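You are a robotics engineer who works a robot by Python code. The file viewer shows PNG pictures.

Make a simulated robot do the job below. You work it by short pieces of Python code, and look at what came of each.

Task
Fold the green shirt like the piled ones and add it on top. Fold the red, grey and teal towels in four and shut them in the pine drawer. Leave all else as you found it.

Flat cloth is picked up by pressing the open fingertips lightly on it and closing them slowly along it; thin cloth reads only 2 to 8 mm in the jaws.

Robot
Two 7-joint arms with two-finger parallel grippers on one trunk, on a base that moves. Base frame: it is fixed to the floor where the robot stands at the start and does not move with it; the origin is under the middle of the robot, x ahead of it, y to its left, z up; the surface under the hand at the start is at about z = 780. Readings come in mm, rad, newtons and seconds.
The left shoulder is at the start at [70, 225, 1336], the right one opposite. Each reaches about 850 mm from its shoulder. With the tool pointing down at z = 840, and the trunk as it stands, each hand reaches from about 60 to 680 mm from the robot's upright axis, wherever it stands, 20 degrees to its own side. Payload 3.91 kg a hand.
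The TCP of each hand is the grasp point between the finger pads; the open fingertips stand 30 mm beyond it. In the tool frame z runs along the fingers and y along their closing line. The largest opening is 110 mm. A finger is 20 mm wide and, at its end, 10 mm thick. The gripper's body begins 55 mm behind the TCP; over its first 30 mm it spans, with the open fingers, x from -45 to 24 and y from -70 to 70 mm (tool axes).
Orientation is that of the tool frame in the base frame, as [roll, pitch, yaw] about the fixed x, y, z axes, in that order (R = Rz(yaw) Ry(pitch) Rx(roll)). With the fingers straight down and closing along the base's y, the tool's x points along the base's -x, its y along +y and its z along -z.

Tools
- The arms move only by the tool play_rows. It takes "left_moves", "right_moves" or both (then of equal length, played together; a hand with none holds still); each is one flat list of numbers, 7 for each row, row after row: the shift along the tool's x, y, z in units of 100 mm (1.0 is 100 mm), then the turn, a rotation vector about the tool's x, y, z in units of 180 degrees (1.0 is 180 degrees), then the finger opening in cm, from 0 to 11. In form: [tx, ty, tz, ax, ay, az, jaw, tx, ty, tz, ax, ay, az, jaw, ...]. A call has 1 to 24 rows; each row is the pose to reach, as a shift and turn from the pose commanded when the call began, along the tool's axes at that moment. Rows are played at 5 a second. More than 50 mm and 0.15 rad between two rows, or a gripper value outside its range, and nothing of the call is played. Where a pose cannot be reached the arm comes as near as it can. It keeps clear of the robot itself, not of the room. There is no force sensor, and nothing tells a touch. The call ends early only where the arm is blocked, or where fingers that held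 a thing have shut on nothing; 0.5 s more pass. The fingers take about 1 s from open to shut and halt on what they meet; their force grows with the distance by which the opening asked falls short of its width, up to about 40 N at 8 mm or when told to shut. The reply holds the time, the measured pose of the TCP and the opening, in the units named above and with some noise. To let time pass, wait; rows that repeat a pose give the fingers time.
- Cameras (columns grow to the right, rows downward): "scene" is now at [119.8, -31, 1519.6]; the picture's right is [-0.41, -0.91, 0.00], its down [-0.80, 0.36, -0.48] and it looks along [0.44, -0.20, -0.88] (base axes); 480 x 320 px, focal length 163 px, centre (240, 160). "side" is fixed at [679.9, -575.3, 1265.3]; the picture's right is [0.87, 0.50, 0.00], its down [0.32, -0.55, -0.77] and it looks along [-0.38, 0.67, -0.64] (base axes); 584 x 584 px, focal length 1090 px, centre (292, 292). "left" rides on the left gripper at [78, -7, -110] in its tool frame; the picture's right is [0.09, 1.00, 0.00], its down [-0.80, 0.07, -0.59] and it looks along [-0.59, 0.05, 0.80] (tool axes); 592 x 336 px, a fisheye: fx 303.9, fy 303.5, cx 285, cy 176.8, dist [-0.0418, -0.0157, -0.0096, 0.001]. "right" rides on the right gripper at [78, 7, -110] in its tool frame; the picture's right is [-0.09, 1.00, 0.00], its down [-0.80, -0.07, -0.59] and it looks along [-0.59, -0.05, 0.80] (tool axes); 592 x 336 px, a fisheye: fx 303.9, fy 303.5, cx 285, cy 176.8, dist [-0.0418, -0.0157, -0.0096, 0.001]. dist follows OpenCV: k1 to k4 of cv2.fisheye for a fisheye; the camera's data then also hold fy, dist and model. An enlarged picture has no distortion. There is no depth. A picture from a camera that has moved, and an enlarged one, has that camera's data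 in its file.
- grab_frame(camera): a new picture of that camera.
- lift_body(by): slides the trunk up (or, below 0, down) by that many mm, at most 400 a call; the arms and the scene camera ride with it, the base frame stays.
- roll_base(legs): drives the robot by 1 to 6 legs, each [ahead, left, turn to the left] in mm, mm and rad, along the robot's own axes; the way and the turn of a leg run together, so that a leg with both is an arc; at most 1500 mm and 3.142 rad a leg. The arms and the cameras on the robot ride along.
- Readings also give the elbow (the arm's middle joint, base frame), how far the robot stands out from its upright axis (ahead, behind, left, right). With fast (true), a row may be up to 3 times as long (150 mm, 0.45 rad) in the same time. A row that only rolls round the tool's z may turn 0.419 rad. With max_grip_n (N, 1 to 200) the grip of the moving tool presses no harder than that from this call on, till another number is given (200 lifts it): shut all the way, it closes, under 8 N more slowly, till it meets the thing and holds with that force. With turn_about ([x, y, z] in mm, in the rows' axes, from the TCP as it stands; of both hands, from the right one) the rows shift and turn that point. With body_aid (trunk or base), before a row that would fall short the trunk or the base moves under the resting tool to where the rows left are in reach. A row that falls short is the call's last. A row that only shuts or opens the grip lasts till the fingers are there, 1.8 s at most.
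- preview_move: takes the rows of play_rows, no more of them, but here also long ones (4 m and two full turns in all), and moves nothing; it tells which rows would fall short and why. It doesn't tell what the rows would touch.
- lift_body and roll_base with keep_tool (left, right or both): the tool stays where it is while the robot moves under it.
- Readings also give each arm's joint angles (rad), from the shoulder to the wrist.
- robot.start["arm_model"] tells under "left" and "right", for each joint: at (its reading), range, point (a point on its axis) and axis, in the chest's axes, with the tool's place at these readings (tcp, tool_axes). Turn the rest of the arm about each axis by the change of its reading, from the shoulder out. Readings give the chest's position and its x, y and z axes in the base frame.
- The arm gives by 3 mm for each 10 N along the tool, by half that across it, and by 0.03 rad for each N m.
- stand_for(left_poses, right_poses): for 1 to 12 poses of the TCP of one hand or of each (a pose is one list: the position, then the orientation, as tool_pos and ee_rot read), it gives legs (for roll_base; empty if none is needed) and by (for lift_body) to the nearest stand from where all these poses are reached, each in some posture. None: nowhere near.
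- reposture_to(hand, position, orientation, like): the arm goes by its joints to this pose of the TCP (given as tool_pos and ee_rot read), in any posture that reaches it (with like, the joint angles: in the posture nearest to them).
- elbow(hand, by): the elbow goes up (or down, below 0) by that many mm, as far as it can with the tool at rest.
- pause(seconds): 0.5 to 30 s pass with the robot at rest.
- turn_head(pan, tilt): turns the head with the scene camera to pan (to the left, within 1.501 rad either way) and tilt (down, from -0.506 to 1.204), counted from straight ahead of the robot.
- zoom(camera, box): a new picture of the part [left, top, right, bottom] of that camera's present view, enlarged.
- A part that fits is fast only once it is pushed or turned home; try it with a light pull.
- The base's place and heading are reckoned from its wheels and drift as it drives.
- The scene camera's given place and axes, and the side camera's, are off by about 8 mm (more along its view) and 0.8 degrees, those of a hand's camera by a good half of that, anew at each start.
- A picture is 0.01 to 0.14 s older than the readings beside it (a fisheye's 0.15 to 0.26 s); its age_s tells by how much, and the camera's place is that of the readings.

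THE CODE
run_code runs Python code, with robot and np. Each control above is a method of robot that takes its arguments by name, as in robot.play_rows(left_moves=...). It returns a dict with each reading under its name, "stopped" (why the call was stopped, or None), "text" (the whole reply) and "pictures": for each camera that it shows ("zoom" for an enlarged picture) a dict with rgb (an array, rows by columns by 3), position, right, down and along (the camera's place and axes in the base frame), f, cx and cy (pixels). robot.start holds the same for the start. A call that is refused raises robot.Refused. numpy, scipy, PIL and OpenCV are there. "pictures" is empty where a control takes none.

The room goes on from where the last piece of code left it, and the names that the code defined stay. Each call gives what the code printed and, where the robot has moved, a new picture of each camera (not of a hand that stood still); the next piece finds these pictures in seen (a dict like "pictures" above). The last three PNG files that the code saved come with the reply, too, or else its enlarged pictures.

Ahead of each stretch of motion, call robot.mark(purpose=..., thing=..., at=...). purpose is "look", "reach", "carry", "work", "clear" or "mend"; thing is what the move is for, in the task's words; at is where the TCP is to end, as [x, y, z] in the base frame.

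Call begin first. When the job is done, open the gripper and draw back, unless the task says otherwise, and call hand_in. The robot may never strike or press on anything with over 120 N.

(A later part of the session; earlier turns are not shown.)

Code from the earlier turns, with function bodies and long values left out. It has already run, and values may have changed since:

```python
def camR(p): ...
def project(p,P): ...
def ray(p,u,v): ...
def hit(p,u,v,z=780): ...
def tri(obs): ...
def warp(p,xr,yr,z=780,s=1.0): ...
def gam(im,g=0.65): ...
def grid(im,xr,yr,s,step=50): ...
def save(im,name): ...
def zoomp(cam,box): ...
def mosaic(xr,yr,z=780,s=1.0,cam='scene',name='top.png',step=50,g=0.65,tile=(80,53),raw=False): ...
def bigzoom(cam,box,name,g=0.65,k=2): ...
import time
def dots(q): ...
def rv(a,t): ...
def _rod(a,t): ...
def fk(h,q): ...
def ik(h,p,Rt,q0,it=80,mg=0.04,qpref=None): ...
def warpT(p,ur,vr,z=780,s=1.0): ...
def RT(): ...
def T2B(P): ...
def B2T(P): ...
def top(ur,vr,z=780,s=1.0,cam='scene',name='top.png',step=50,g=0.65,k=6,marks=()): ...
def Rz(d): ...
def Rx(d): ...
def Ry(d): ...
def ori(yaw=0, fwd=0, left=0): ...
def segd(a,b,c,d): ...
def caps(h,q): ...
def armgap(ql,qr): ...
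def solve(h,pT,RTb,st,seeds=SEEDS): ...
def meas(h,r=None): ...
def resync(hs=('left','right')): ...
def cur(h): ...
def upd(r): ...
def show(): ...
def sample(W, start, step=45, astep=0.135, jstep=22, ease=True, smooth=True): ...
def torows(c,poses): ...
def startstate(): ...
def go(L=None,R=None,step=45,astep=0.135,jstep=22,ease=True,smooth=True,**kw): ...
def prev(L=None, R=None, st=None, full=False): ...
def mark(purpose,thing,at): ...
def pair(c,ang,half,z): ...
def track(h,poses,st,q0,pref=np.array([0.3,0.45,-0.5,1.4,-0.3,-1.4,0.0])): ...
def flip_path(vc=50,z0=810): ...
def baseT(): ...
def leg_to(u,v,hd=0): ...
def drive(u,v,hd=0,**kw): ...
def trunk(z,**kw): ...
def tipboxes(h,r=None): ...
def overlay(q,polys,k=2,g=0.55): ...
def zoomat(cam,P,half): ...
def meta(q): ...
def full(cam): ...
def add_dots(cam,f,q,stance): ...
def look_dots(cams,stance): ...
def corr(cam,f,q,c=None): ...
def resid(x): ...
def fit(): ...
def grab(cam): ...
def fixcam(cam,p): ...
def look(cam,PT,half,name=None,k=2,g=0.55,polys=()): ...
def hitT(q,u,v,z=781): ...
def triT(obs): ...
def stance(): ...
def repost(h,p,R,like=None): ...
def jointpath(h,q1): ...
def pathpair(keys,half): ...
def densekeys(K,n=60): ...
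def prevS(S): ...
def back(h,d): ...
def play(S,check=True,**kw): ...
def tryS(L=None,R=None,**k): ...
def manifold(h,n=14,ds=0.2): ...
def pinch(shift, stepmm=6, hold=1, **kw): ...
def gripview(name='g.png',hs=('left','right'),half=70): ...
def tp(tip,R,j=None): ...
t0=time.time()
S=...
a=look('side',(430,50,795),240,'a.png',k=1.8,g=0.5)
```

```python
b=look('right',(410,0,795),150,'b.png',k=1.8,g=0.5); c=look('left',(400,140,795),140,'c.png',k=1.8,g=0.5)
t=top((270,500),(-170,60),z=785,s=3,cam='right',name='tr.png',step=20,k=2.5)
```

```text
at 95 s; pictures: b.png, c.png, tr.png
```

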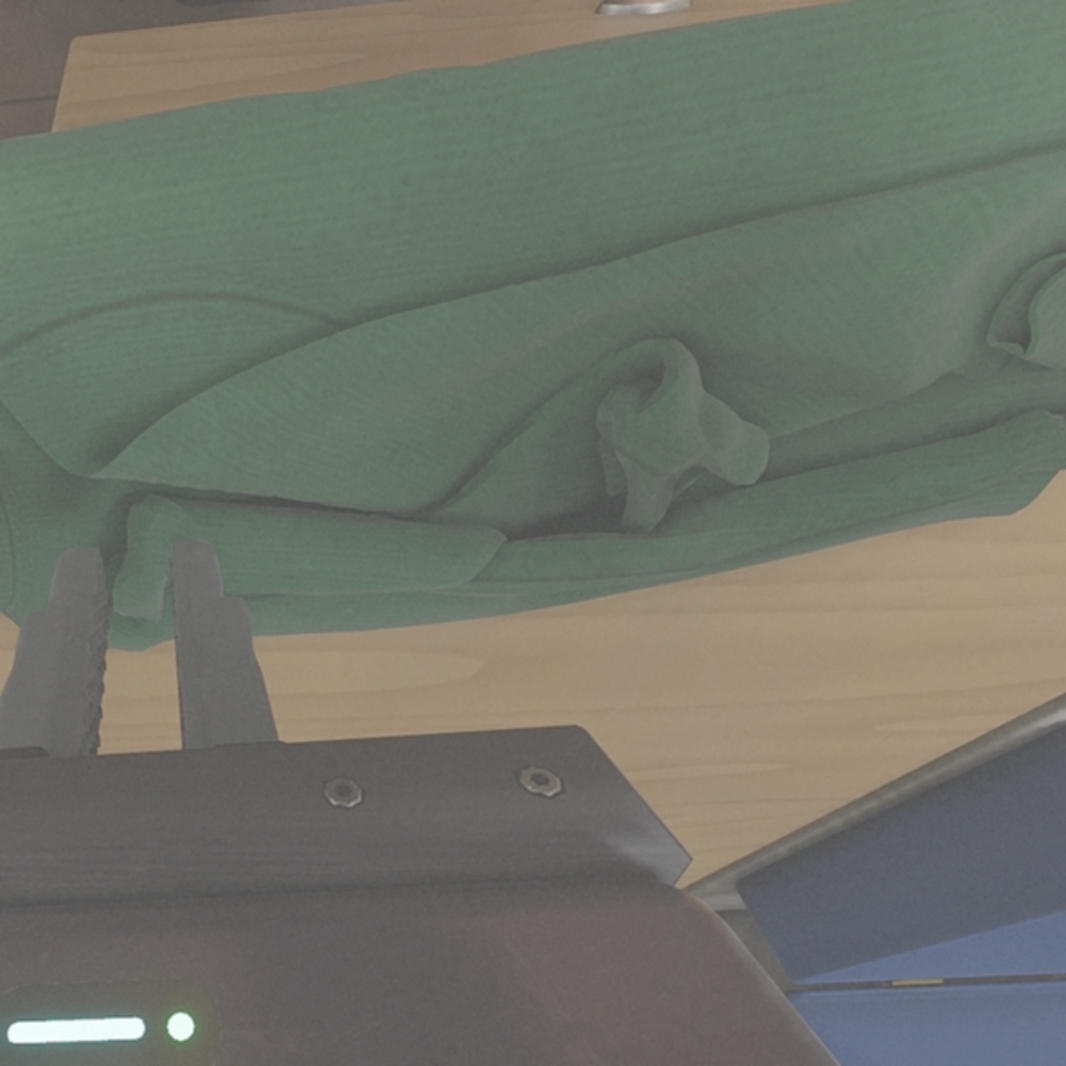

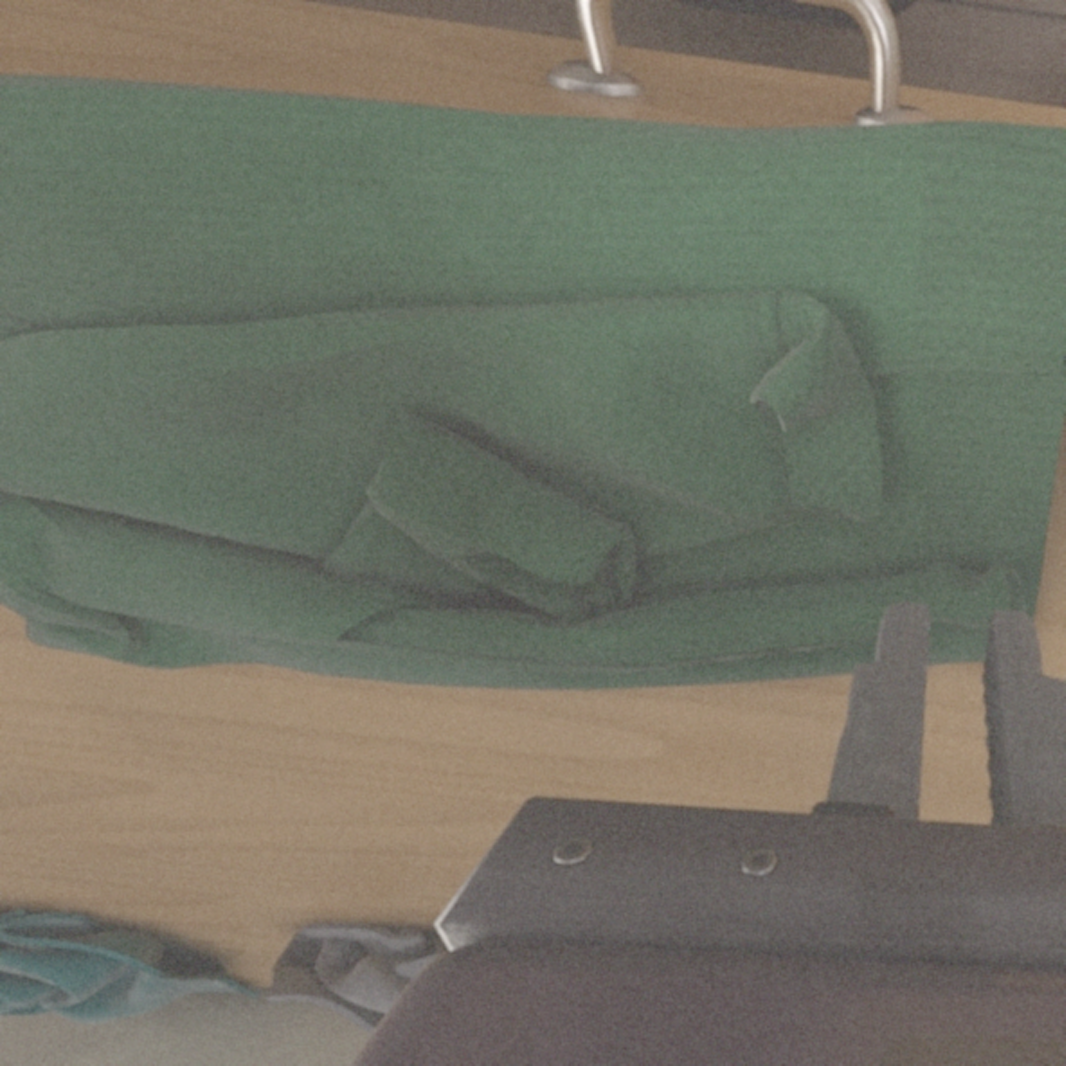

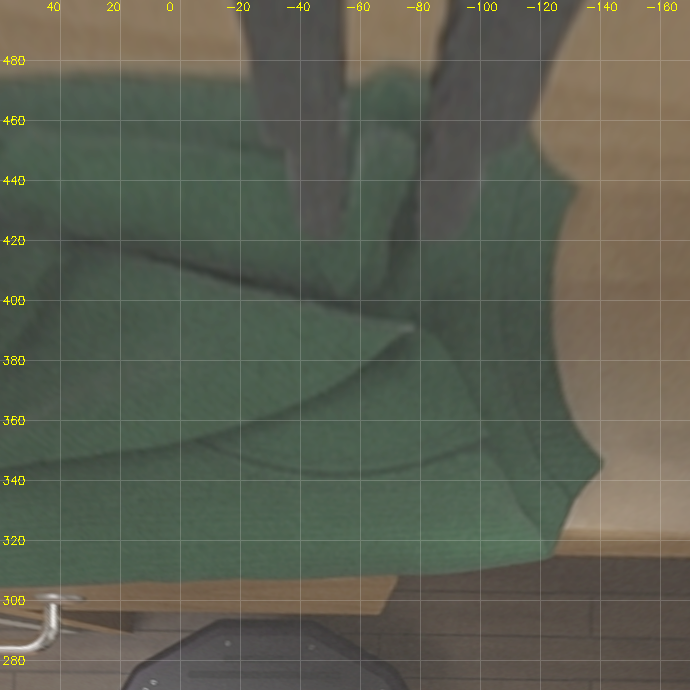

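```python
print('notch',triT([(a,450,466),(b,505,540)]),'nub',triT([(a,205,638),(b,140,560)]),'notch base',triT([(a,452,487),(b,472,580),(c,342,638)]))
print('hem rim',triT([(a,808,258),(c,1020,575)]),'cuff2',triT([(a,425,378),(b,665,340),(c,370,492)]))
# rim silhouette in the side view against the rim line in the scene view
sc=look('scene',(430,60,800),32,'s.png',k=2.4,g=0.5)
```

```text
notch (array([406.4,  42. , 811. ]), array([2., 2.])) nub (array([410.6, -62.3, 804.6]), array([2.5, 2.5])) notch base (array([417.4,  33.6, 815. ]), array([3.3, 3.1, 0.2]))
hem rim (array([392.9, 226.1, 794.2]), array([1.1, 1.1])) cuff2 (array([363.4,  67.4, 806.4]), array([1.8, 8.6, 7.5]))
at 95 s; pictures: s.png
```

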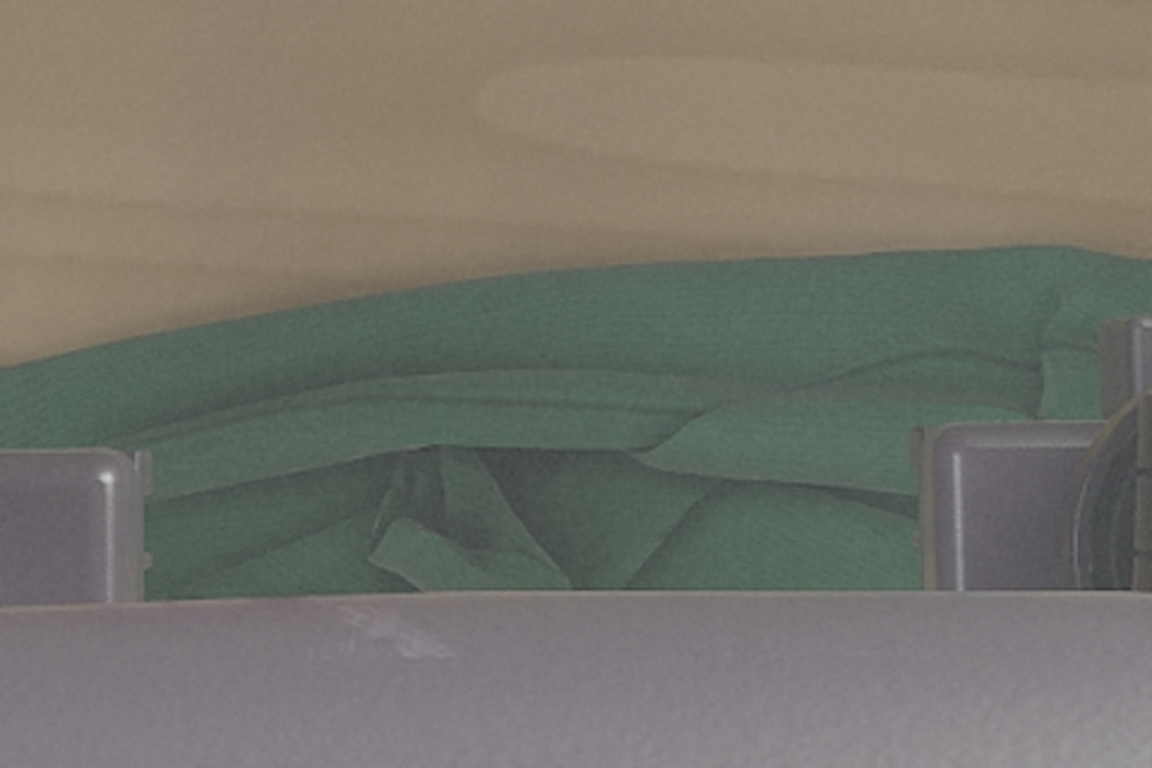

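```python
t0=time.time()
mark('work','green shirt',(400,22,822))
S=tryS([tp((425,182,828),ori(0,10),56),tp((440,178,803),ori(0,8),60),tp((428,178,795),ori(0,8),60),tp((402,178,792),ori(0,8),60),tp((393,178,787),ori(0,8),60)],
       [tp((432,0,838),ori(0,10),60),tp((450,20,814),ori(0,8),70),tp((440,22,804),ori(0,8),70),tp((411,22,799),ori(0,8),70),tp((401,22,790),ori(0,8),70)],step=18,astep=0.1)
play(S); show()
S=tryS([tp((392,185,850),ori(0,8),50)],[tp((400,0,855),ori(0,8),50)],step=25)
play(S); print(time.time()-t0)
a=look('side',(410,50,795),260,'a.png',k=1.8,g=0.5); t=top((360,560),(-180,280),z=790,s=2.2,cam='scene',name='t.png',step=25)
```

```text
11 every row is in reach
left T [389.3 178.1 817.7] d [0.5 0.1 1. ] jaw 58.1 q [0.262, 0.716, -1.101, 1.901, -1.002, -1.079, 2.138]
right T [396.6  22.6 820.3] d [-0.2  0.6  0.6] jaw 69.0 q [-0.059, 0.377, -0.84, 1.826, -0.503, -1.386, 1.389]
t 97.2 base [102.  60.] -0.7 chest z 1344.8 out [350.0, 260.0, 480.0, 400.0]
4 every row is in reach
61.444841146469116
at 99 s; pictures: scene, right, left, side, a.png, t.png
```

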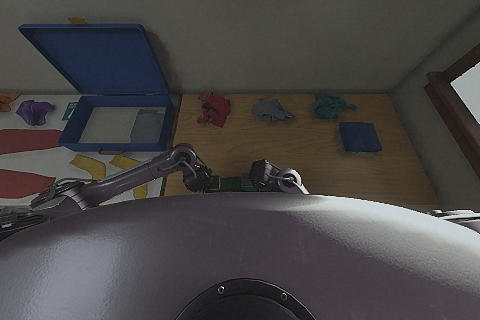

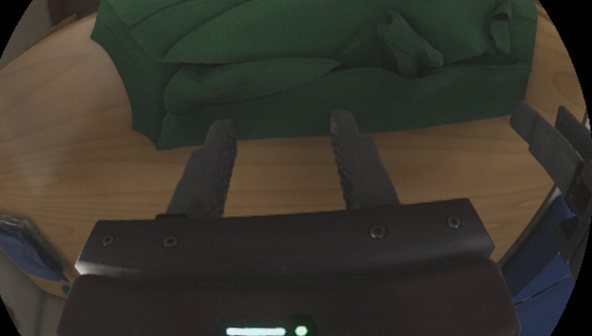

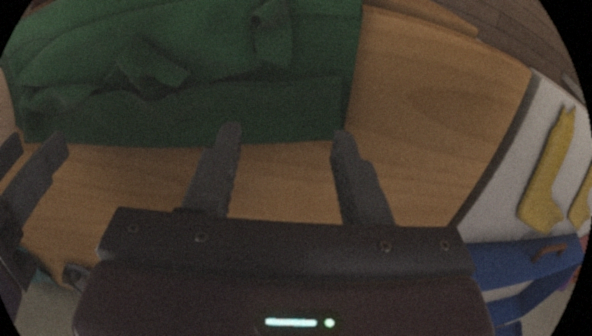

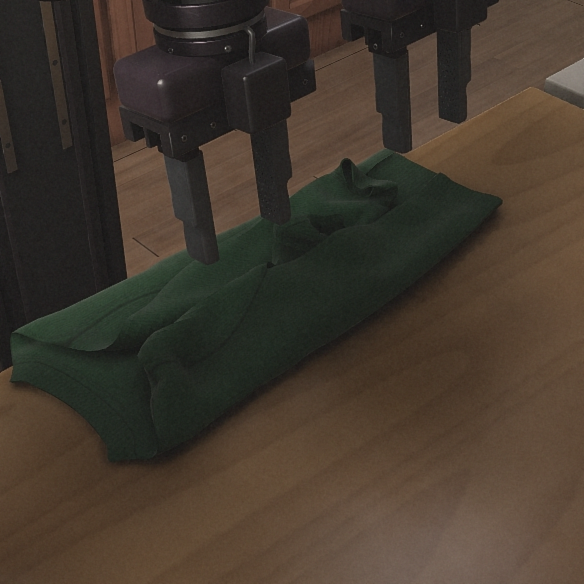

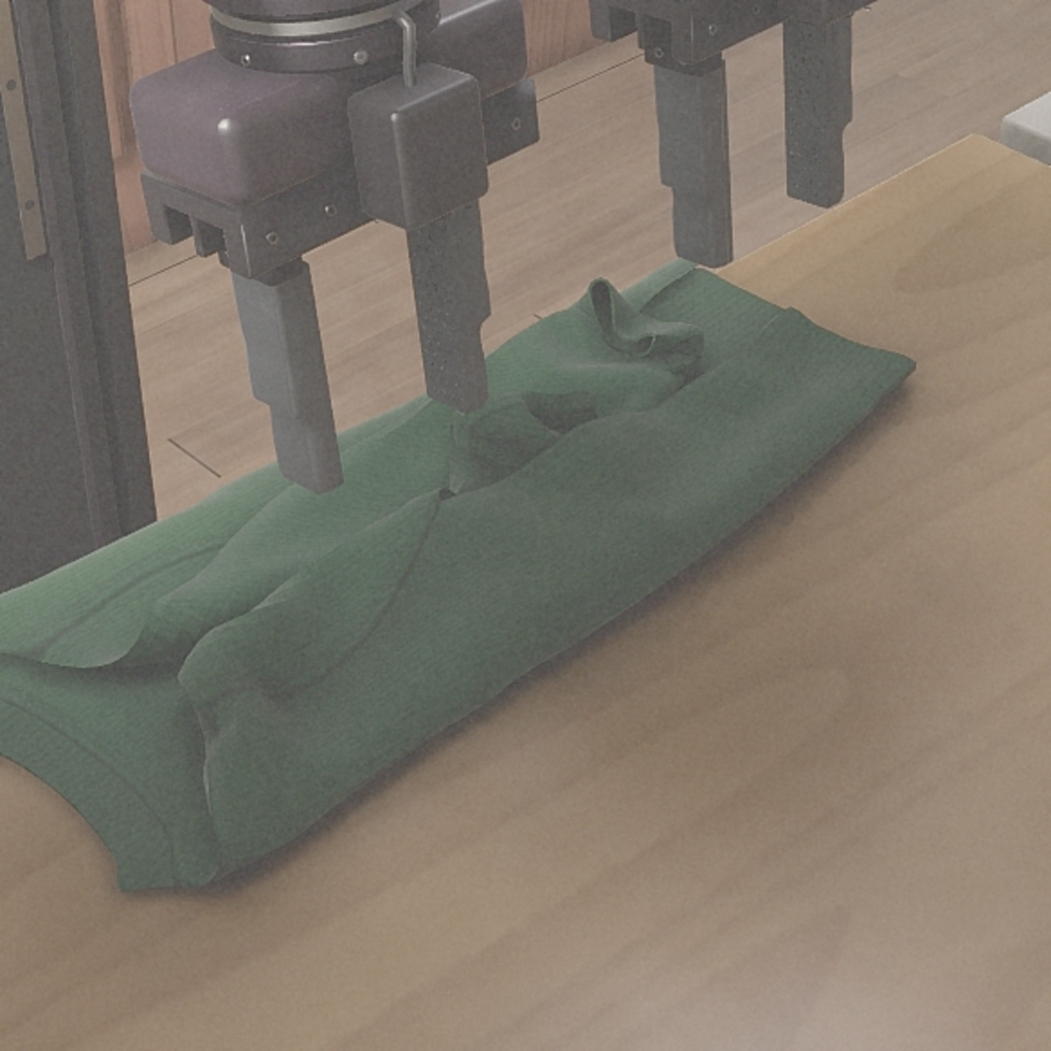

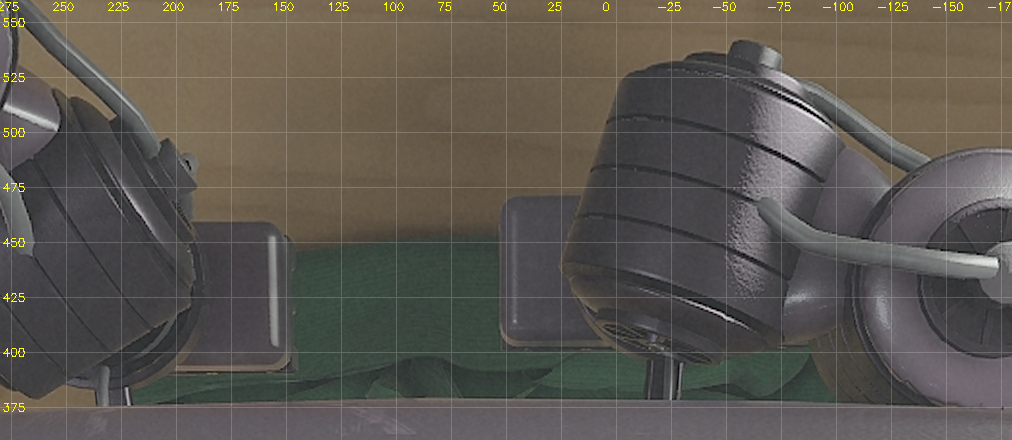

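```python
t1=top((270,490),(-170,260),z=786,s=2.6,cam='right',name='tr.png',step=20,k=2.5)
t2=top((270,490),(-170,260),z=786,s=2.6,cam='left',name='tl.png',step=20,k=2.5)
pa=look('scene',(660,-550,800),30,k=2); pb=look('right',(660,-550,800),45,k=1)
im=np.zeros((640,960+592,3),np.uint8); im[:,:960]=pa['im']; im[:592,960:]=pb['im']; save(im,'p.png')
```

```text
at 99 s; pictures: tr.png, tl.png, p.png
```

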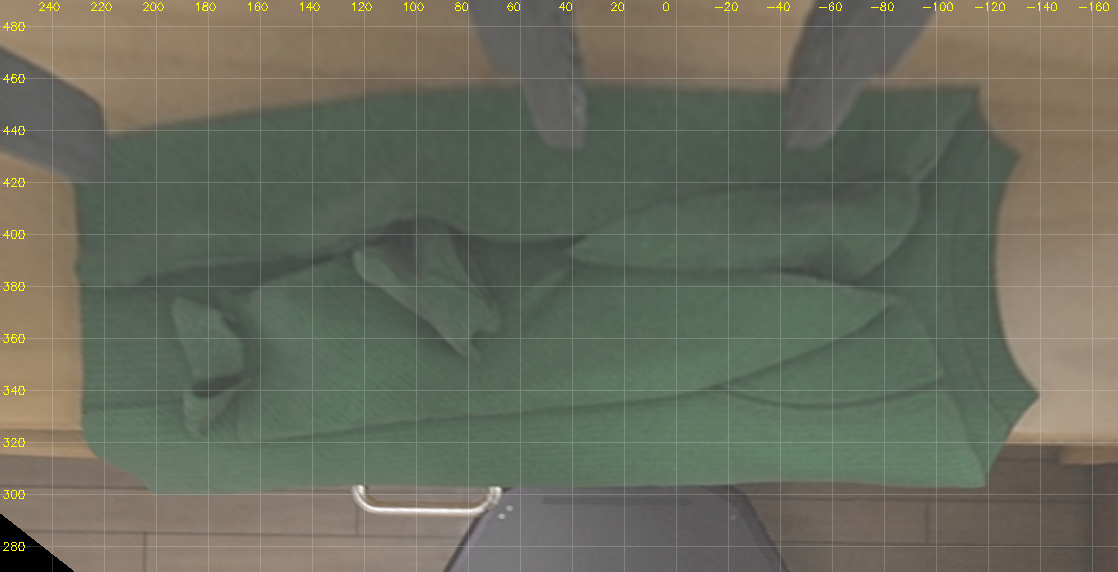

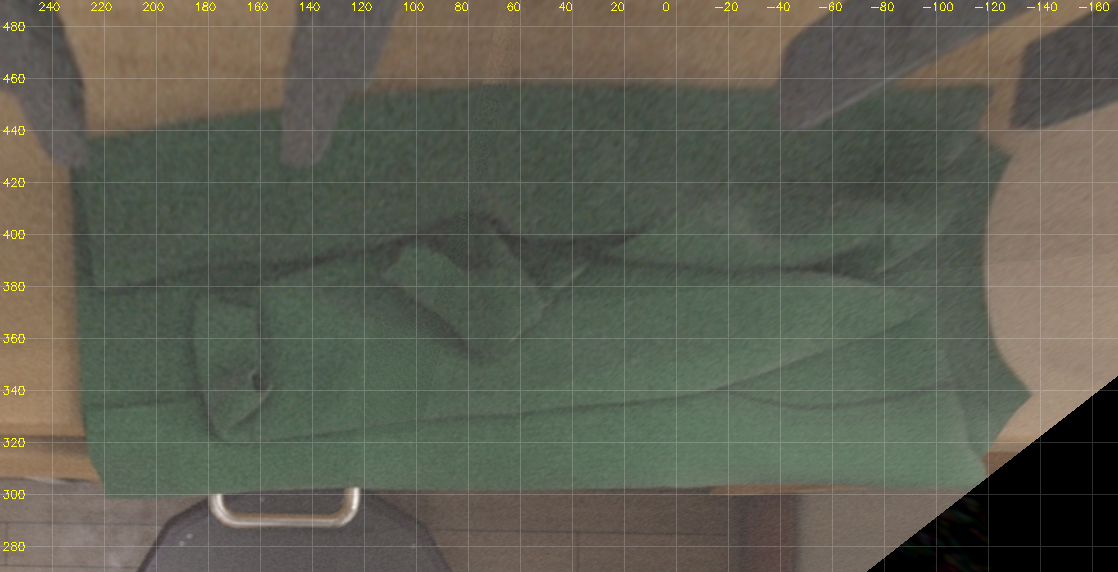

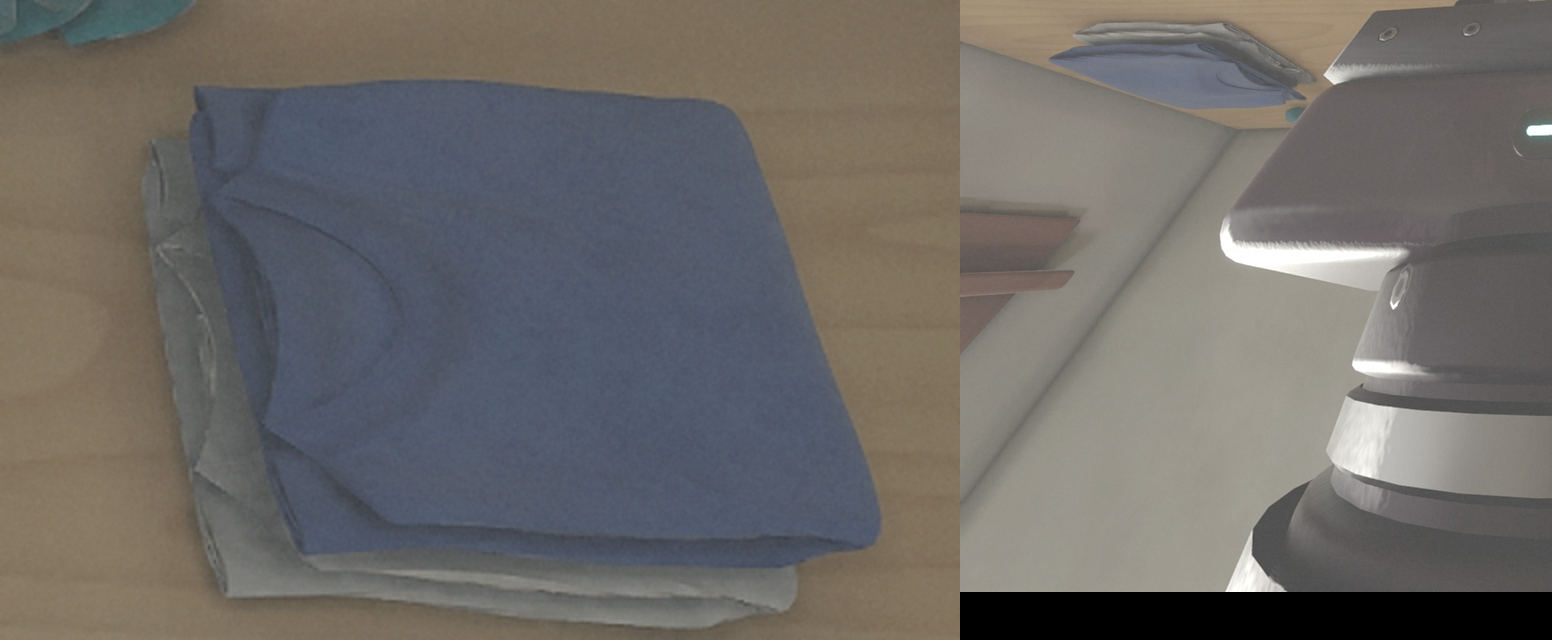

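```python
for n,x,y in[('blue far-left',(196,88),(346,99)),('blue near-left',(304,552),(248,42)),('blue near-right',(877,545),(90,60)),('grey near-left',(228,596),(268,24)),('grey far-left',(152,140),(355,80)),('grey near-right',(795,605),(115,38))]:
    print(n,triT([(pa,*x),(pb,*y)]))
for x in[(730,105),(420,80),(877,520),(390,522),(300,300)]: print(x,hitT(pa,*x,z=815))
```

```text
blue far-left (array([ 751.4, -482.2,  799.8]), array([1.3, 1.3]))
blue near-left (array([ 580.5, -473.3,  795.2]), array([1.4, 1.4]))
blue near-right (array([ 569.6, -634.3,  815.3]), array([0.5, 0.5]))
grey near-left (array([ 574.7, -459.6,  775.2]), array([1., 1.]))
grey far-left (array([ 749.9, -484.1,  770.6]), array([2.9, 2.9]))
grey near-right (array([ 561.5, -624. ,  791.9]), array([0.4, 0.4]))
(730, 105) [ 732.78 -644.33  815.  ]
(420, 80) [ 743.74 -545.11  815.  ]
(877, 520) [ 578.76 -637.62  815.  ]
(390, 522) [ 579.37 -488.54  815.  ]
(300, 300) [ 658.96 -482.42  815.  ]
at 99 s; pictures: none, as the robot has not moved
```

```python
def halfpath(near_fw,far_fw,yaw_far,endtilt):
    N=[];F=[]
    for v,z,k in [(-122,830,0),(-122,783,0),(-85,860,0.1),(-10,915,0.3),(70,925,0.5),(160,880,0.8),(208,806,1)]:
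        N.append(tp((338,v,z),ori(0,near_fw,-endtilt*k))); F.append(tp((431,v,z),ori(yaw_far,far_fw,-endtilt*k)))
    return N,F
def short(t):
    import re
    return 'OK' if 'every row' in t else ' | '.join(re.sub(r'; short by.*','',l).replace(' hand would fall short','')[:110] for l in t.split('\n'))
for st in [(-20,100,0,1345),(-20,100,25,1345),(-20,60,-20,1345),(20,0,30,1345),(20,160,-30,1345)]:
  for who in('Lnear','Rnear'):
    for yf,ff,nf in((0,-20,20),(180,-12,15)):
        y=yf*(1 if who=='Lnear' else -1)
        N,F=halfpath(nf,ff,y*0.999,35)
        L,R=(N,F) if who=='Lnear' else (F,N)
        print(st,who,yf,short(prev(L,R,st)))
```

```text
(-20, 100, 0, 1345) Lnear 0 left: row 1, 2, 3 (row 1: the arm would meet the other arm | right: row 1, 4, 5, 6, 7 (row 1: the arm would meet the robot's body
(-20, 100, 0, 1345) Lnear 180 left: row 1, 2, 3 (row 1: the arm would meet the other arm | right: row 3, 4, 5, 6, 7 (row 3: the arm would meet the other arm
(-20, 100, 0, 1345) Rnear 0 left: row 1, 2, 3, 4 (row 1: the arm would meet the robot's body | right: row 7 (row 7: the arm would meet the robot's body
(-20, 100, 0, 1345) Rnear 180 left: row 1, 2, 3, 4, 5, 6, 7 (row 1: joint 5, 7 at its end (1 is at the shoulder) | right: row 5, 6, 7 (row 5: the arm would meet the other arm
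(-20, 100, 25, 1345) Lnear 0 left: row 1, 2, 3, 4 (row 1: the arm would meet the robot's body | right: row 1, 3, 4, 5, 6, 7 (row 1: the arm would meet the robot's body
(-20, 100, 25, 1345) Lnear 180 left: row 1, 2, 3, 4 (row 1: the arm would meet the robot's body | right: row 1, 4, 5, 6, 7 (row 1: the arm would meet the robot's body
(-20, 100, 25, 1345) Rnear 0 left: row 1, 2, 3, 4, 5, 6, 7 (row 1: the arm would meet the robot's body | right: row 4, 6, 7 (row 4: the arm would meet the other arm
(-20, 100, 25, 1345) Rnear 180 left: row 1, 2, 3, 4, 5, 6, 7 (row 1: joint 5, 7 at its end (1 is at the shoulder) | right: row 6, 7 (row 6: joint 6 at its end (1 is at the shoulder)
(-20, 60, -20, 1345) Lnear 0 left: row 1, 2, 3 (row 1: the arm would meet the other arm | right: row 1, 5, 6, 7 (row 1: the arm would meet the robot's body
(-20, 60, -20, 1345) Lnear 180 left: row 1 (row 1: the arm would meet the other arm | right: row 1, 5, 6, 7 (row 1: the arm would meet the other arm
(-20, 60, -20, 1345) Rnear 0 left: row 2 (row 2: joint 3, 7 at its end (1 is at the shoulder) | right: row 6, 7 (row 6: the arm would meet the robot's body
(-20, 60, -20, 1345) Rnear 180 right: row 6, 7 (row 6: the arm would meet the robot's body
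(20, 0, 30, 1345) Lnear 0 left: row 1, 2, 3 (row 1: the arm would meet the other arm | right: row 1, 3, 4, 5, 6, 7 (row 1: the arm would meet the robot's body
(20, 0, 30, 1345) Lnear 180 left: row 1, 2, 3, 4 (row 1: the arm would meet the other arm | right: row 1, 4, 5, 6, 7 (row 1: the arm would meet the other arm
(20, 0, 30, 1345) Rnear 0 left: row 1, 2, 3, 4, 5, 6, 7 (row 1: the arm would meet the other arm | right: row 4, 5, 6, 7 (row 4: the arm would meet the other arm
(20, 0, 30, 1345) Rnear 180 left: row 1, 2, 3, 4, 5, 6, 7 (row 1: joint 5, 7 at its end (1 is at the shoulder) | right: row 5, 6, 7 (row 5: joint 6 at its end (1 is at the shoulder)
(20, 160, -30, 1345) Lnear 0 left: row 1, 2, 3, 4, 5 (row 1: joint 5, 7 at its end (1 is at the shoulder) | right: row 1, 2, 4, 5, 6, 7 (row 1: the arm would meet the robot's body
(20, 160, -30, 1345) Lnear 180 left: row 1 (row 1: the arm would meet the other arm | right: row 1, 5, 6, 7 (row 1: the arm would meet the other arm
(20, 160, -30, 1345) Rnear 0 left: row 3, 4, 5, 6 (row 3: the arm would meet the robot's body | right: row 5, 6, 7 (row 5: the arm would meet the other arm
(20, 160, -30, 1345) Rnear 180 right: row 6, 7 (row 6: the arm would meet the robot's body
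at 99 s; pictures: scene, side
```

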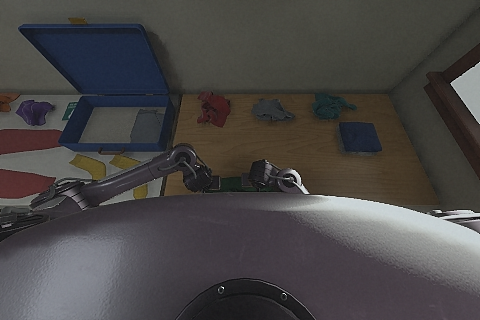

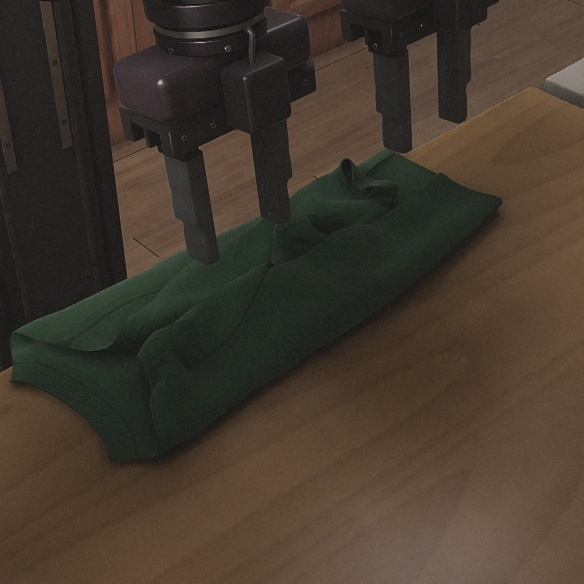

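```python
def halfpath(near_fw,far_fw,tn,tf):
    N=[];F=[]
    for v,z,k in [(-122,830,0),(-122,783,0),(-85,860,0.1),(-10,915,0.3),(70,925,0.5),(160,880,0.8),(208,806,1)]:
        N.append(tp((338,v,z),ori(0,near_fw,-tn*k))); F.append(tp((431,v,z),ori(-179.8,far_fw,-tf*k)))
    return N,F
for st in [(-20,160,-30,1345),(-20,220,-30,1345),(0,260,-38,1345),(-40,160,-20,1345),(-40,130,-10,1345),(-20,200,-30,1400)]:
    for tn in (30,15):
        N,F=halfpath(15,-12,tn,tn+5)
        print(st,tn,short(prev(F,N,st)))
```

```text
(-20, 160, -30, 1345) 30 left: row 2 (row 2: joint 3 at its end (1 is at the shoulder) | right: row 6, 7 (row 6: the arm would meet the robot's body
(-20, 160, -30, 1345) 15 left: row 2 (row 2: joint 3 at its end (1 is at the shoulder) | right: row 6, 7 (row 6: the arm would meet the robot's body
(-20, 220, -30, 1345) 30 left: row 1, 2, 3 (row 1: joint 3 at its end (1 is at the shoulder) | right: row 7 (row 7: the arm would meet the robot's body
(-20, 220, -30, 1345) 15 left: row 1, 2, 3 (row 1: joint 3 at its end (1 is at the shoulder) | right: row 7 (row 7: the arm would meet the robot's body
(0, 260, -38, 1345) 30 left: row 1, 2, 3 (row 1: joint 3 at its end (1 is at the shoulder) | right: row 7 (row 7: the arm would meet the robot's body
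(0, 260, -38, 1345) 15 left: row 1, 2, 3 (row 1: joint 3 at its end (1 is at the shoulder)
(-40, 160, -20, 1345) 30 left: row 1, 2, 3 (row 1: the arm would meet the robot's body | right: row 7 (row 7: the arm would meet the robot's body
(-40, 160, -20, 1345) 15 left: row 1, 2, 3 (row 1: the arm would meet the robot's body | right: row 7 (row 7: the arm would meet the robot's body
(-40, 130, -10, 1345) 30 left: row 1, 2, 3 (row 1: the arm would meet the robot's body | right: row 7 (row 7: the arm would meet the robot's body
(-40, 130, -10, 1345) 15 left: row 1, 2, 3 (row 1: the arm would meet the robot's body | right: row 7 (row 7: the arm would meet the robot's body
(-20, 200, -30, 1400) 30 left: row 1, 2, 3 (row 1: joint 3 at its end (1 is at the shoulder) | right: row 6, 7 (row 6: the arm would meet the robot's body
(-20, 200, -30, 1400) 15 left: row 1, 2, 3 (row 1: joint 3 at its end (1 is at the shoulder) | right: row 7 (row 7: the arm would meet the robot's body
at 99 s; pictures: scene, side
```

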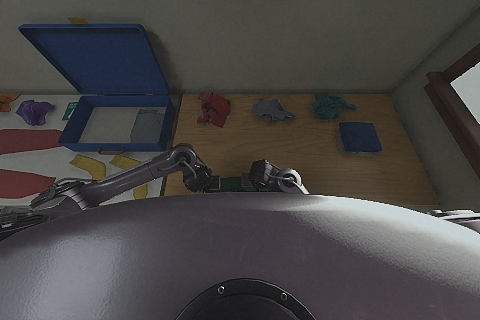

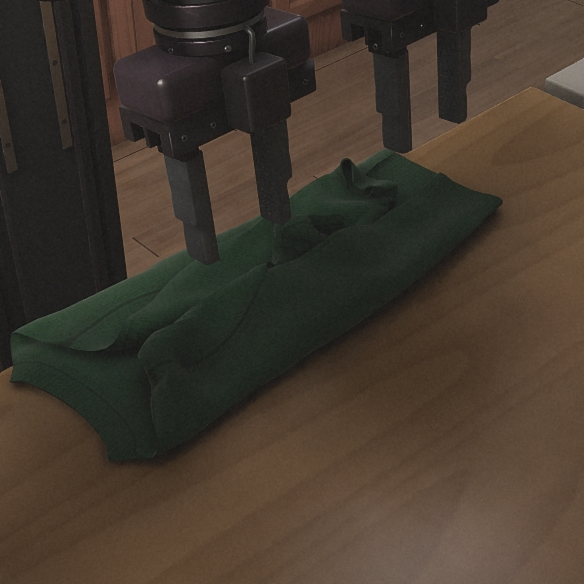

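```python
def halfpath(near_fw,far_fw,tn,tf,sh):
    N=[];F=[]
    for v,z,k in [(-122,830,0),(-122,783,0),(-95,845,0.1),(-40,900,0.3),(185-sh,855,0.7),(208-sh,806,1)]:
        N.append(tp((338,v,z),ori(0,near_fw,-tn*k))); F.append(tp((431,v,z),ori(-179.8,far_fw,-tf*k)))
    return N,F
for st in [(-40,-40,0,1345),(-40,0,-12,1345),(-20,0,-20,1345),(-20,60,-20,1345),(-40,60,-20,1345),(0,60,-25,1345),(0,110,-30,1345)]:
    for tn in (30,):
        N,F=halfpath(15,-12,tn,tn+5,170)
        print(st,tn,short(prev(F,N,st)))
```

```text
(-40, -40, 0, 1345) 30 left: row 1, 2, 3, 4, 5, 6 (row 1: joint 5, 7 at its end (1 is at the shoulder) | right: row 4, 5 (row 4: the arm would meet the other arm
(-40, 0, -12, 1345) 30 right: row 6 (row 6: the arm would meet the robot's body
(-20, 0, -20, 1345) 30 right: row 5, 6 (row 5: the arm would meet the robot's body
(-20, 60, -20, 1345) 30 right: row 6 (row 6: the arm would meet the robot's body
(-40, 60, -20, 1345) 30 right: row 6 (row 6: the arm would meet the robot's body
(0, 60, -25, 1345) 30 right: row 6 (row 6: the arm would meet the robot's body
(0, 110, -30, 1345) 30 OK
at 99 s; pictures: scene, side
```

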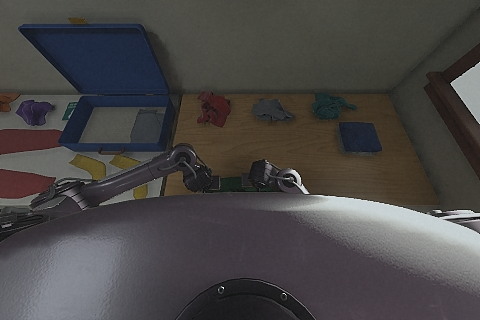

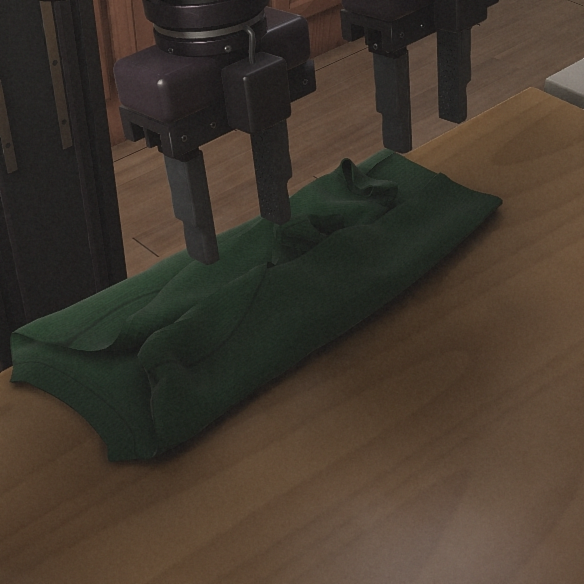

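```python
t0=time.time()
mark('reach','green shirt',(431,-122,850))
drive(0,110,-30); show()
RN=ori(0,15); RF=ori(-179.8,-12)
S=tryS([tp((400,30,870),ori(-100,-5),30),tp((431,-112,822),RF,22)],[tp((275,-115,860),ori(-12,12),30),tp((338,-121,822),RN,22)])
t=top((270,500),(-180,270),z=786,s=2.4,cam='scene',name='t.png',step=25)
```

```text
left T [312.2  75.6 880.2] d [0. 0. 0.] jaw 49.9 q [0.422, 0.731, -1.117, 2.065, -1.45, -1.009, 2.615]
right T [227.5 -88.2 884.8] d [0. 0. 0.] jaw 49.9 q [-0.26, 0.272, -0.567, 2.054, -0.621, -1.569, 1.237]
t 101.1 base [ -4. 110.] -29.6 chest z 1343.6 out [380.0, 260.0, 490.0, 370.0]
21 every row is in reach
at 101 s; pictures: scene, right, left, side, t.png
```

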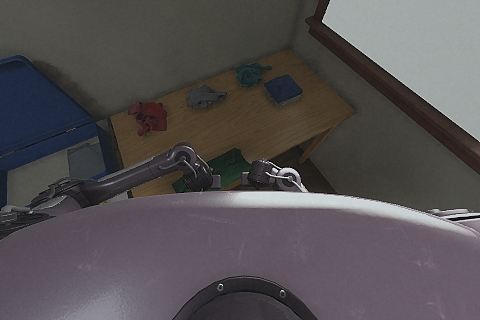

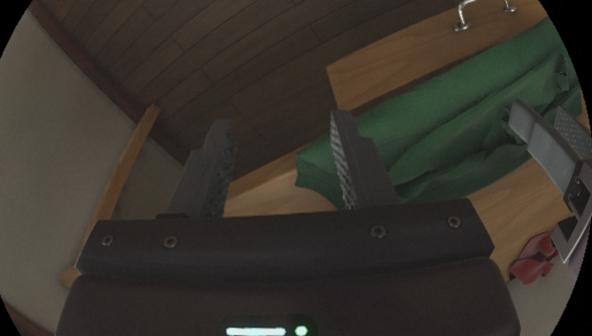

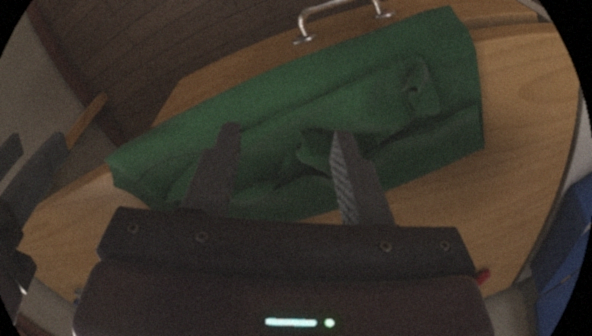

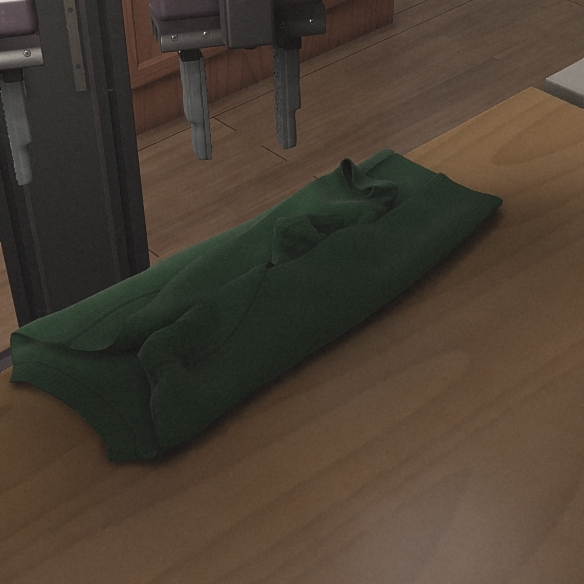

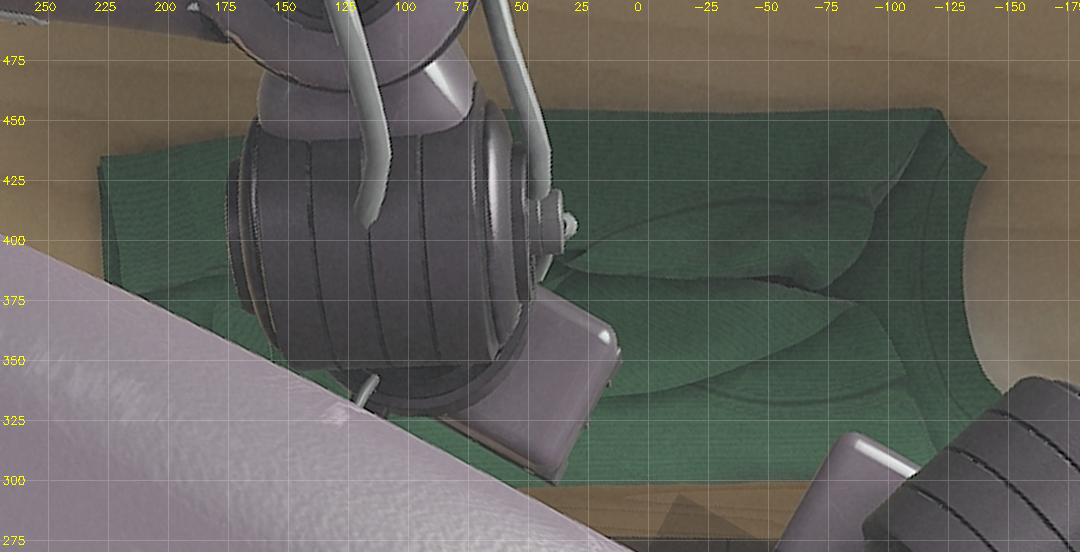

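```python
t0=time.time()
S=tryS([tp((400,30,870),ori(-100,-5),30),tp((432,-118,815),RF,22)],[tp((275,-115,860),ori(-12,12),30),tp((338,-125,815),RN,22)])
play(S); show(); print(time.time()-t0)
tipT=lambda h: B2T(meas(h)[0]+30*meas(h)[1][:,2])
t=top((370,500),(-180,-50),z=782.5,s=4,cam='left',name='tl.png',step=20,k=3,marks=[tipT('left')])
t=top((280,410),(-180,-50),z=782.5,s=4,cam='right',name='tr.png',step=20,k=3,marks=[tipT('right')])
```

```text
21 every row is in reach
left T [ 437.1 -118.   844.8] d [-1.1  0.   0.5] jaw 23.0 q [1.236, 0.058, -1.897, 0.869, -1.133, 0.161, -0.19]
right T [ 328.5 -125.   844.5] d [-1.7 -0.   0.5] jaw 23.0 q [0.03, 0.255, -0.576, 1.712, -0.707, -1.253, 0.808]
t 106.7 base [ -4. 111.] -29.6 chest z 1343.8 out [600.0, 260.0, 300.0, 360.0]
4.051265478134155
at 107 s; pictures: scene, right, left, side, tl.png, tr.png
```

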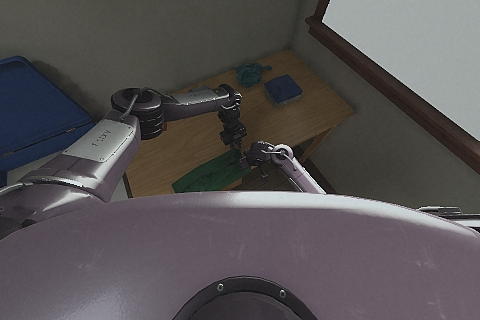

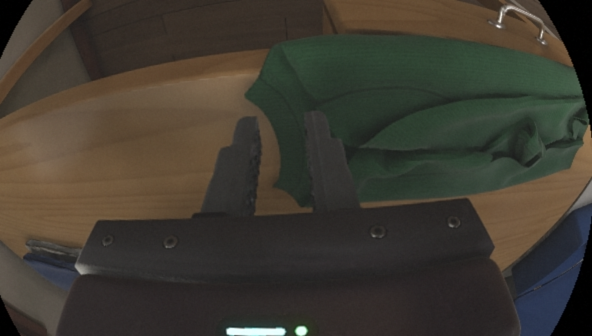

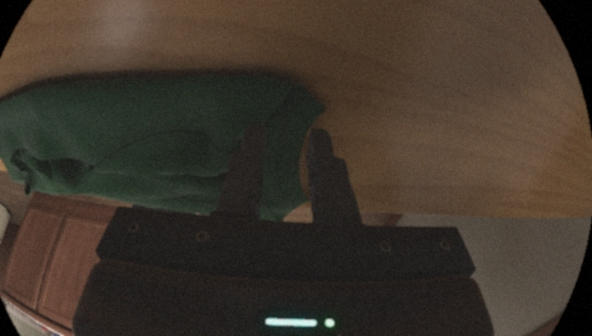

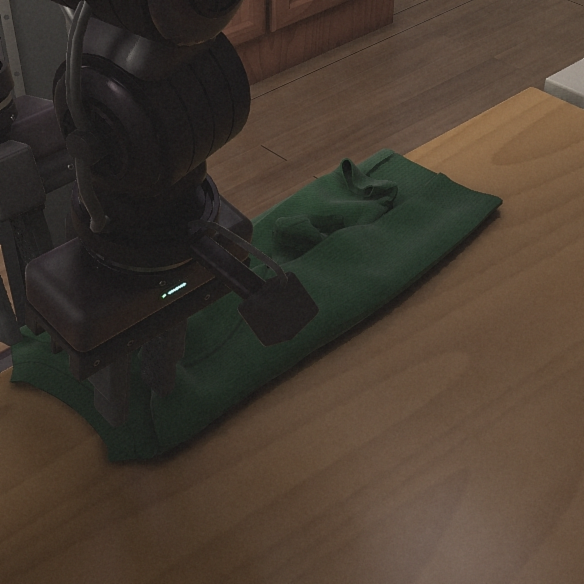

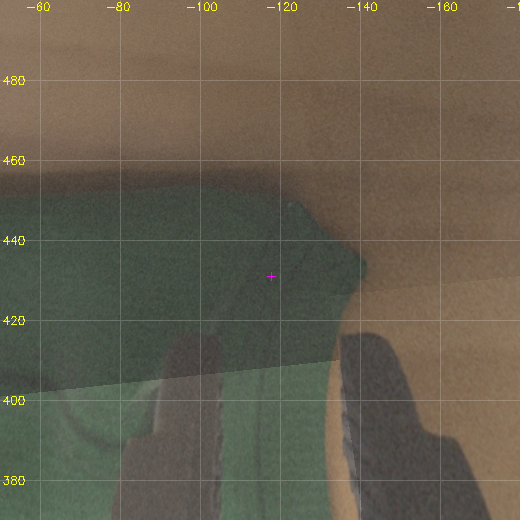

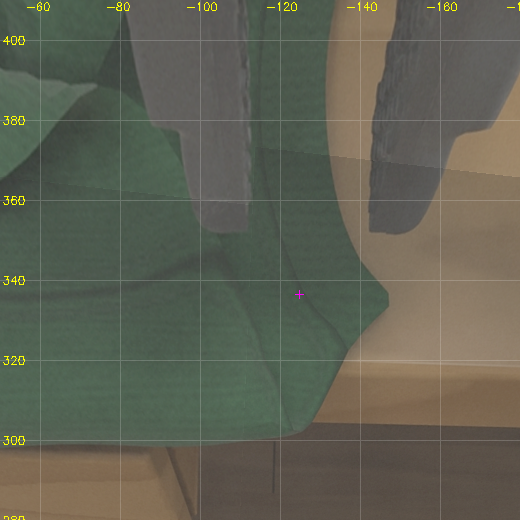

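```python
t0=time.time()
RN=ori(0,10); RF=ori(-179.8,-9)
S=tryS([tp((426,-125.5,795),RF,20),tp((425,-125.5,781.5),RF,20)],[tp((343,-128.5,795),RN,25),tp((344,-128.5,781.7),RN,25)],step=14)
play(S); show(); print(tipT('left'),tipT('right'))
mark('work','green shirt',(338,220,832))
pinch({'left':(0,5,0.3),'right':(0,6,0.3)},stepmm=5); show(); print(time.time()-t0)
gripview(half=55)
```

```text
4 every row is in reach
left T [ 428.6 -125.4  814. ] d [-1.1  0.1  2.9] jaw 19.9 q [1.178, -0.014, -1.941, 0.782, -1.073, 0.11, -0.194]
right T [ 337.4 -129.4  813.8] d [-1.4 -0.9  2.6] jaw 25.0 q [0.096, 0.187, -0.569, 1.536, -0.714, -1.262, 0.773]
t 108.3 base [ -4. 111.] -29.6 chest z 1343.8 out [600.0, 260.0, 290.0, 340.0]
[ 424.04 -125.25  784.35] [ 342.63 -129.27  784.26]
left T [ 428.3 -121.7  814.1] d [-1.4 -1.2  2.7] jaw 0.0 q [1.18, 0.007, -1.934, 0.815, -1.072, 0.096, -0.185]
right T [ 337.7 -123.5  814.1] d [-1.1 -1.   2.6] jaw 2.0 q [0.099, 0.19, -0.599, 1.541, -0.693, -1.269, 0.778]
t 110.6 base [ -4. 111.] -29.6 chest z 1343.8 out [590.0, 260.0, 290.0, 340.0]
67.38711524009705
at 111 s; pictures: scene, right, left, side, g.png
```

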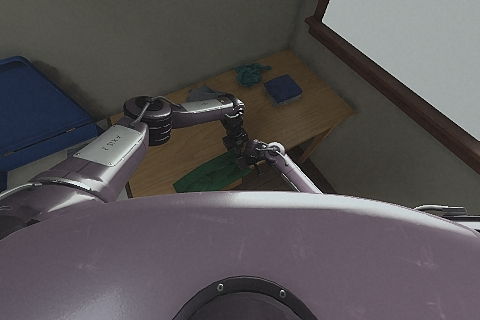

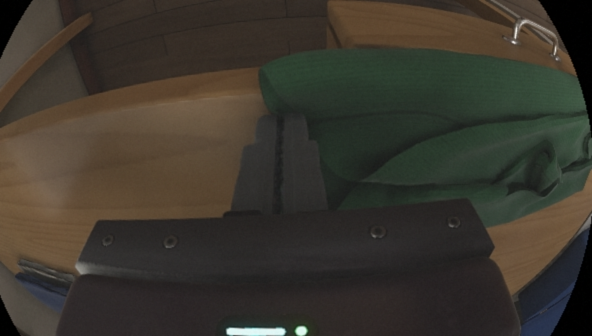

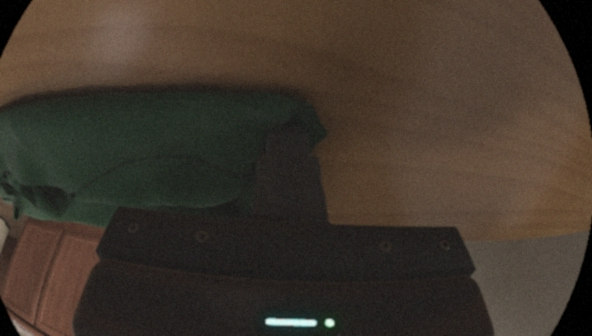

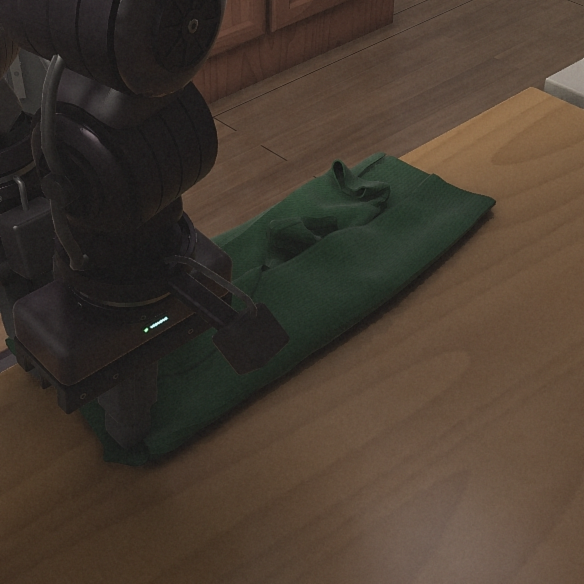

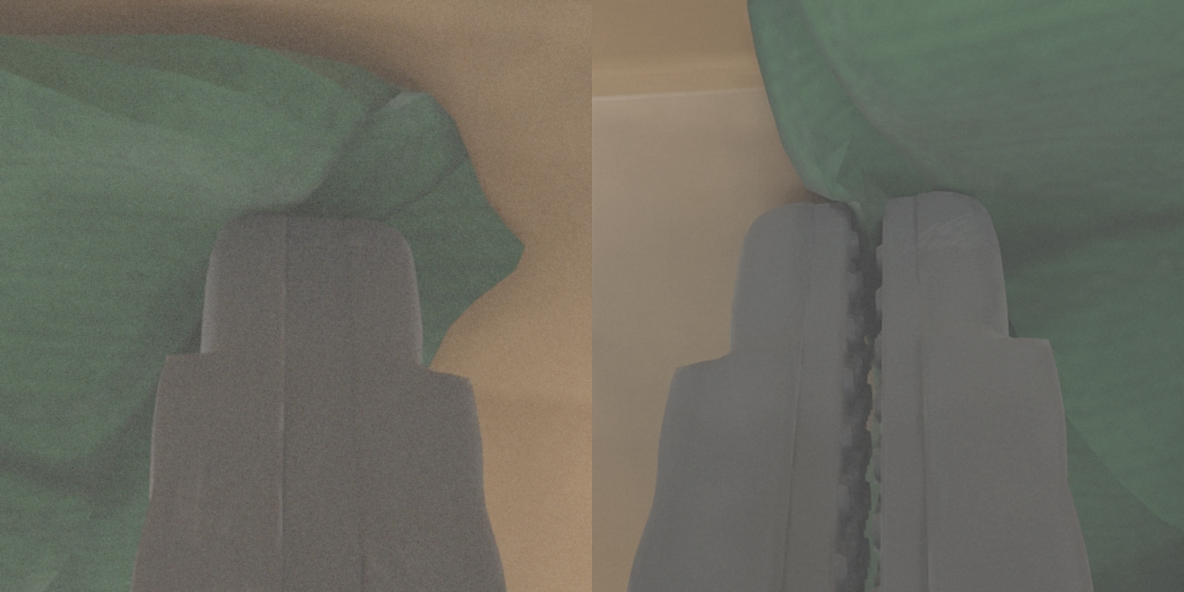

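```python
t0=time.time()
mark('mend','green shirt',(428,-121,812))
RF2=ori(-179.8,-7,4)
S=tryS([tp((424,-121,797),RF,0),tp((424,-120,799),RF2,32)],step=12,ease=False)
play(S)
t=top((370,500),(-180,-50),z=782.5,s=4,cam='left',name='tl.png',step=20,k=3,marks=[tipT('left')]); gripview(hs=('left',),half=70); show()
```

```text
3 every row is in reach
left T [ 426.1 -121.1  829.7] d [-1.5  1.   1. ] jaw 32.0 q [1.211, -0.026, -1.939, 0.824, -1.152, 0.068, -0.136]
right T [ 337.8 -123.   814.1] d [-1.  -0.5  2.6] jaw 2.0 q [0.098, 0.19, -0.599, 1.543, -0.695, -1.269, 0.78]
t 112.0 base [ -4. 111.] -29.6 chest z 1343.8 out [590.0, 260.0, 280.0, 340.0]
at 112 s; pictures: scene, left, side, tl.png, g.png
```

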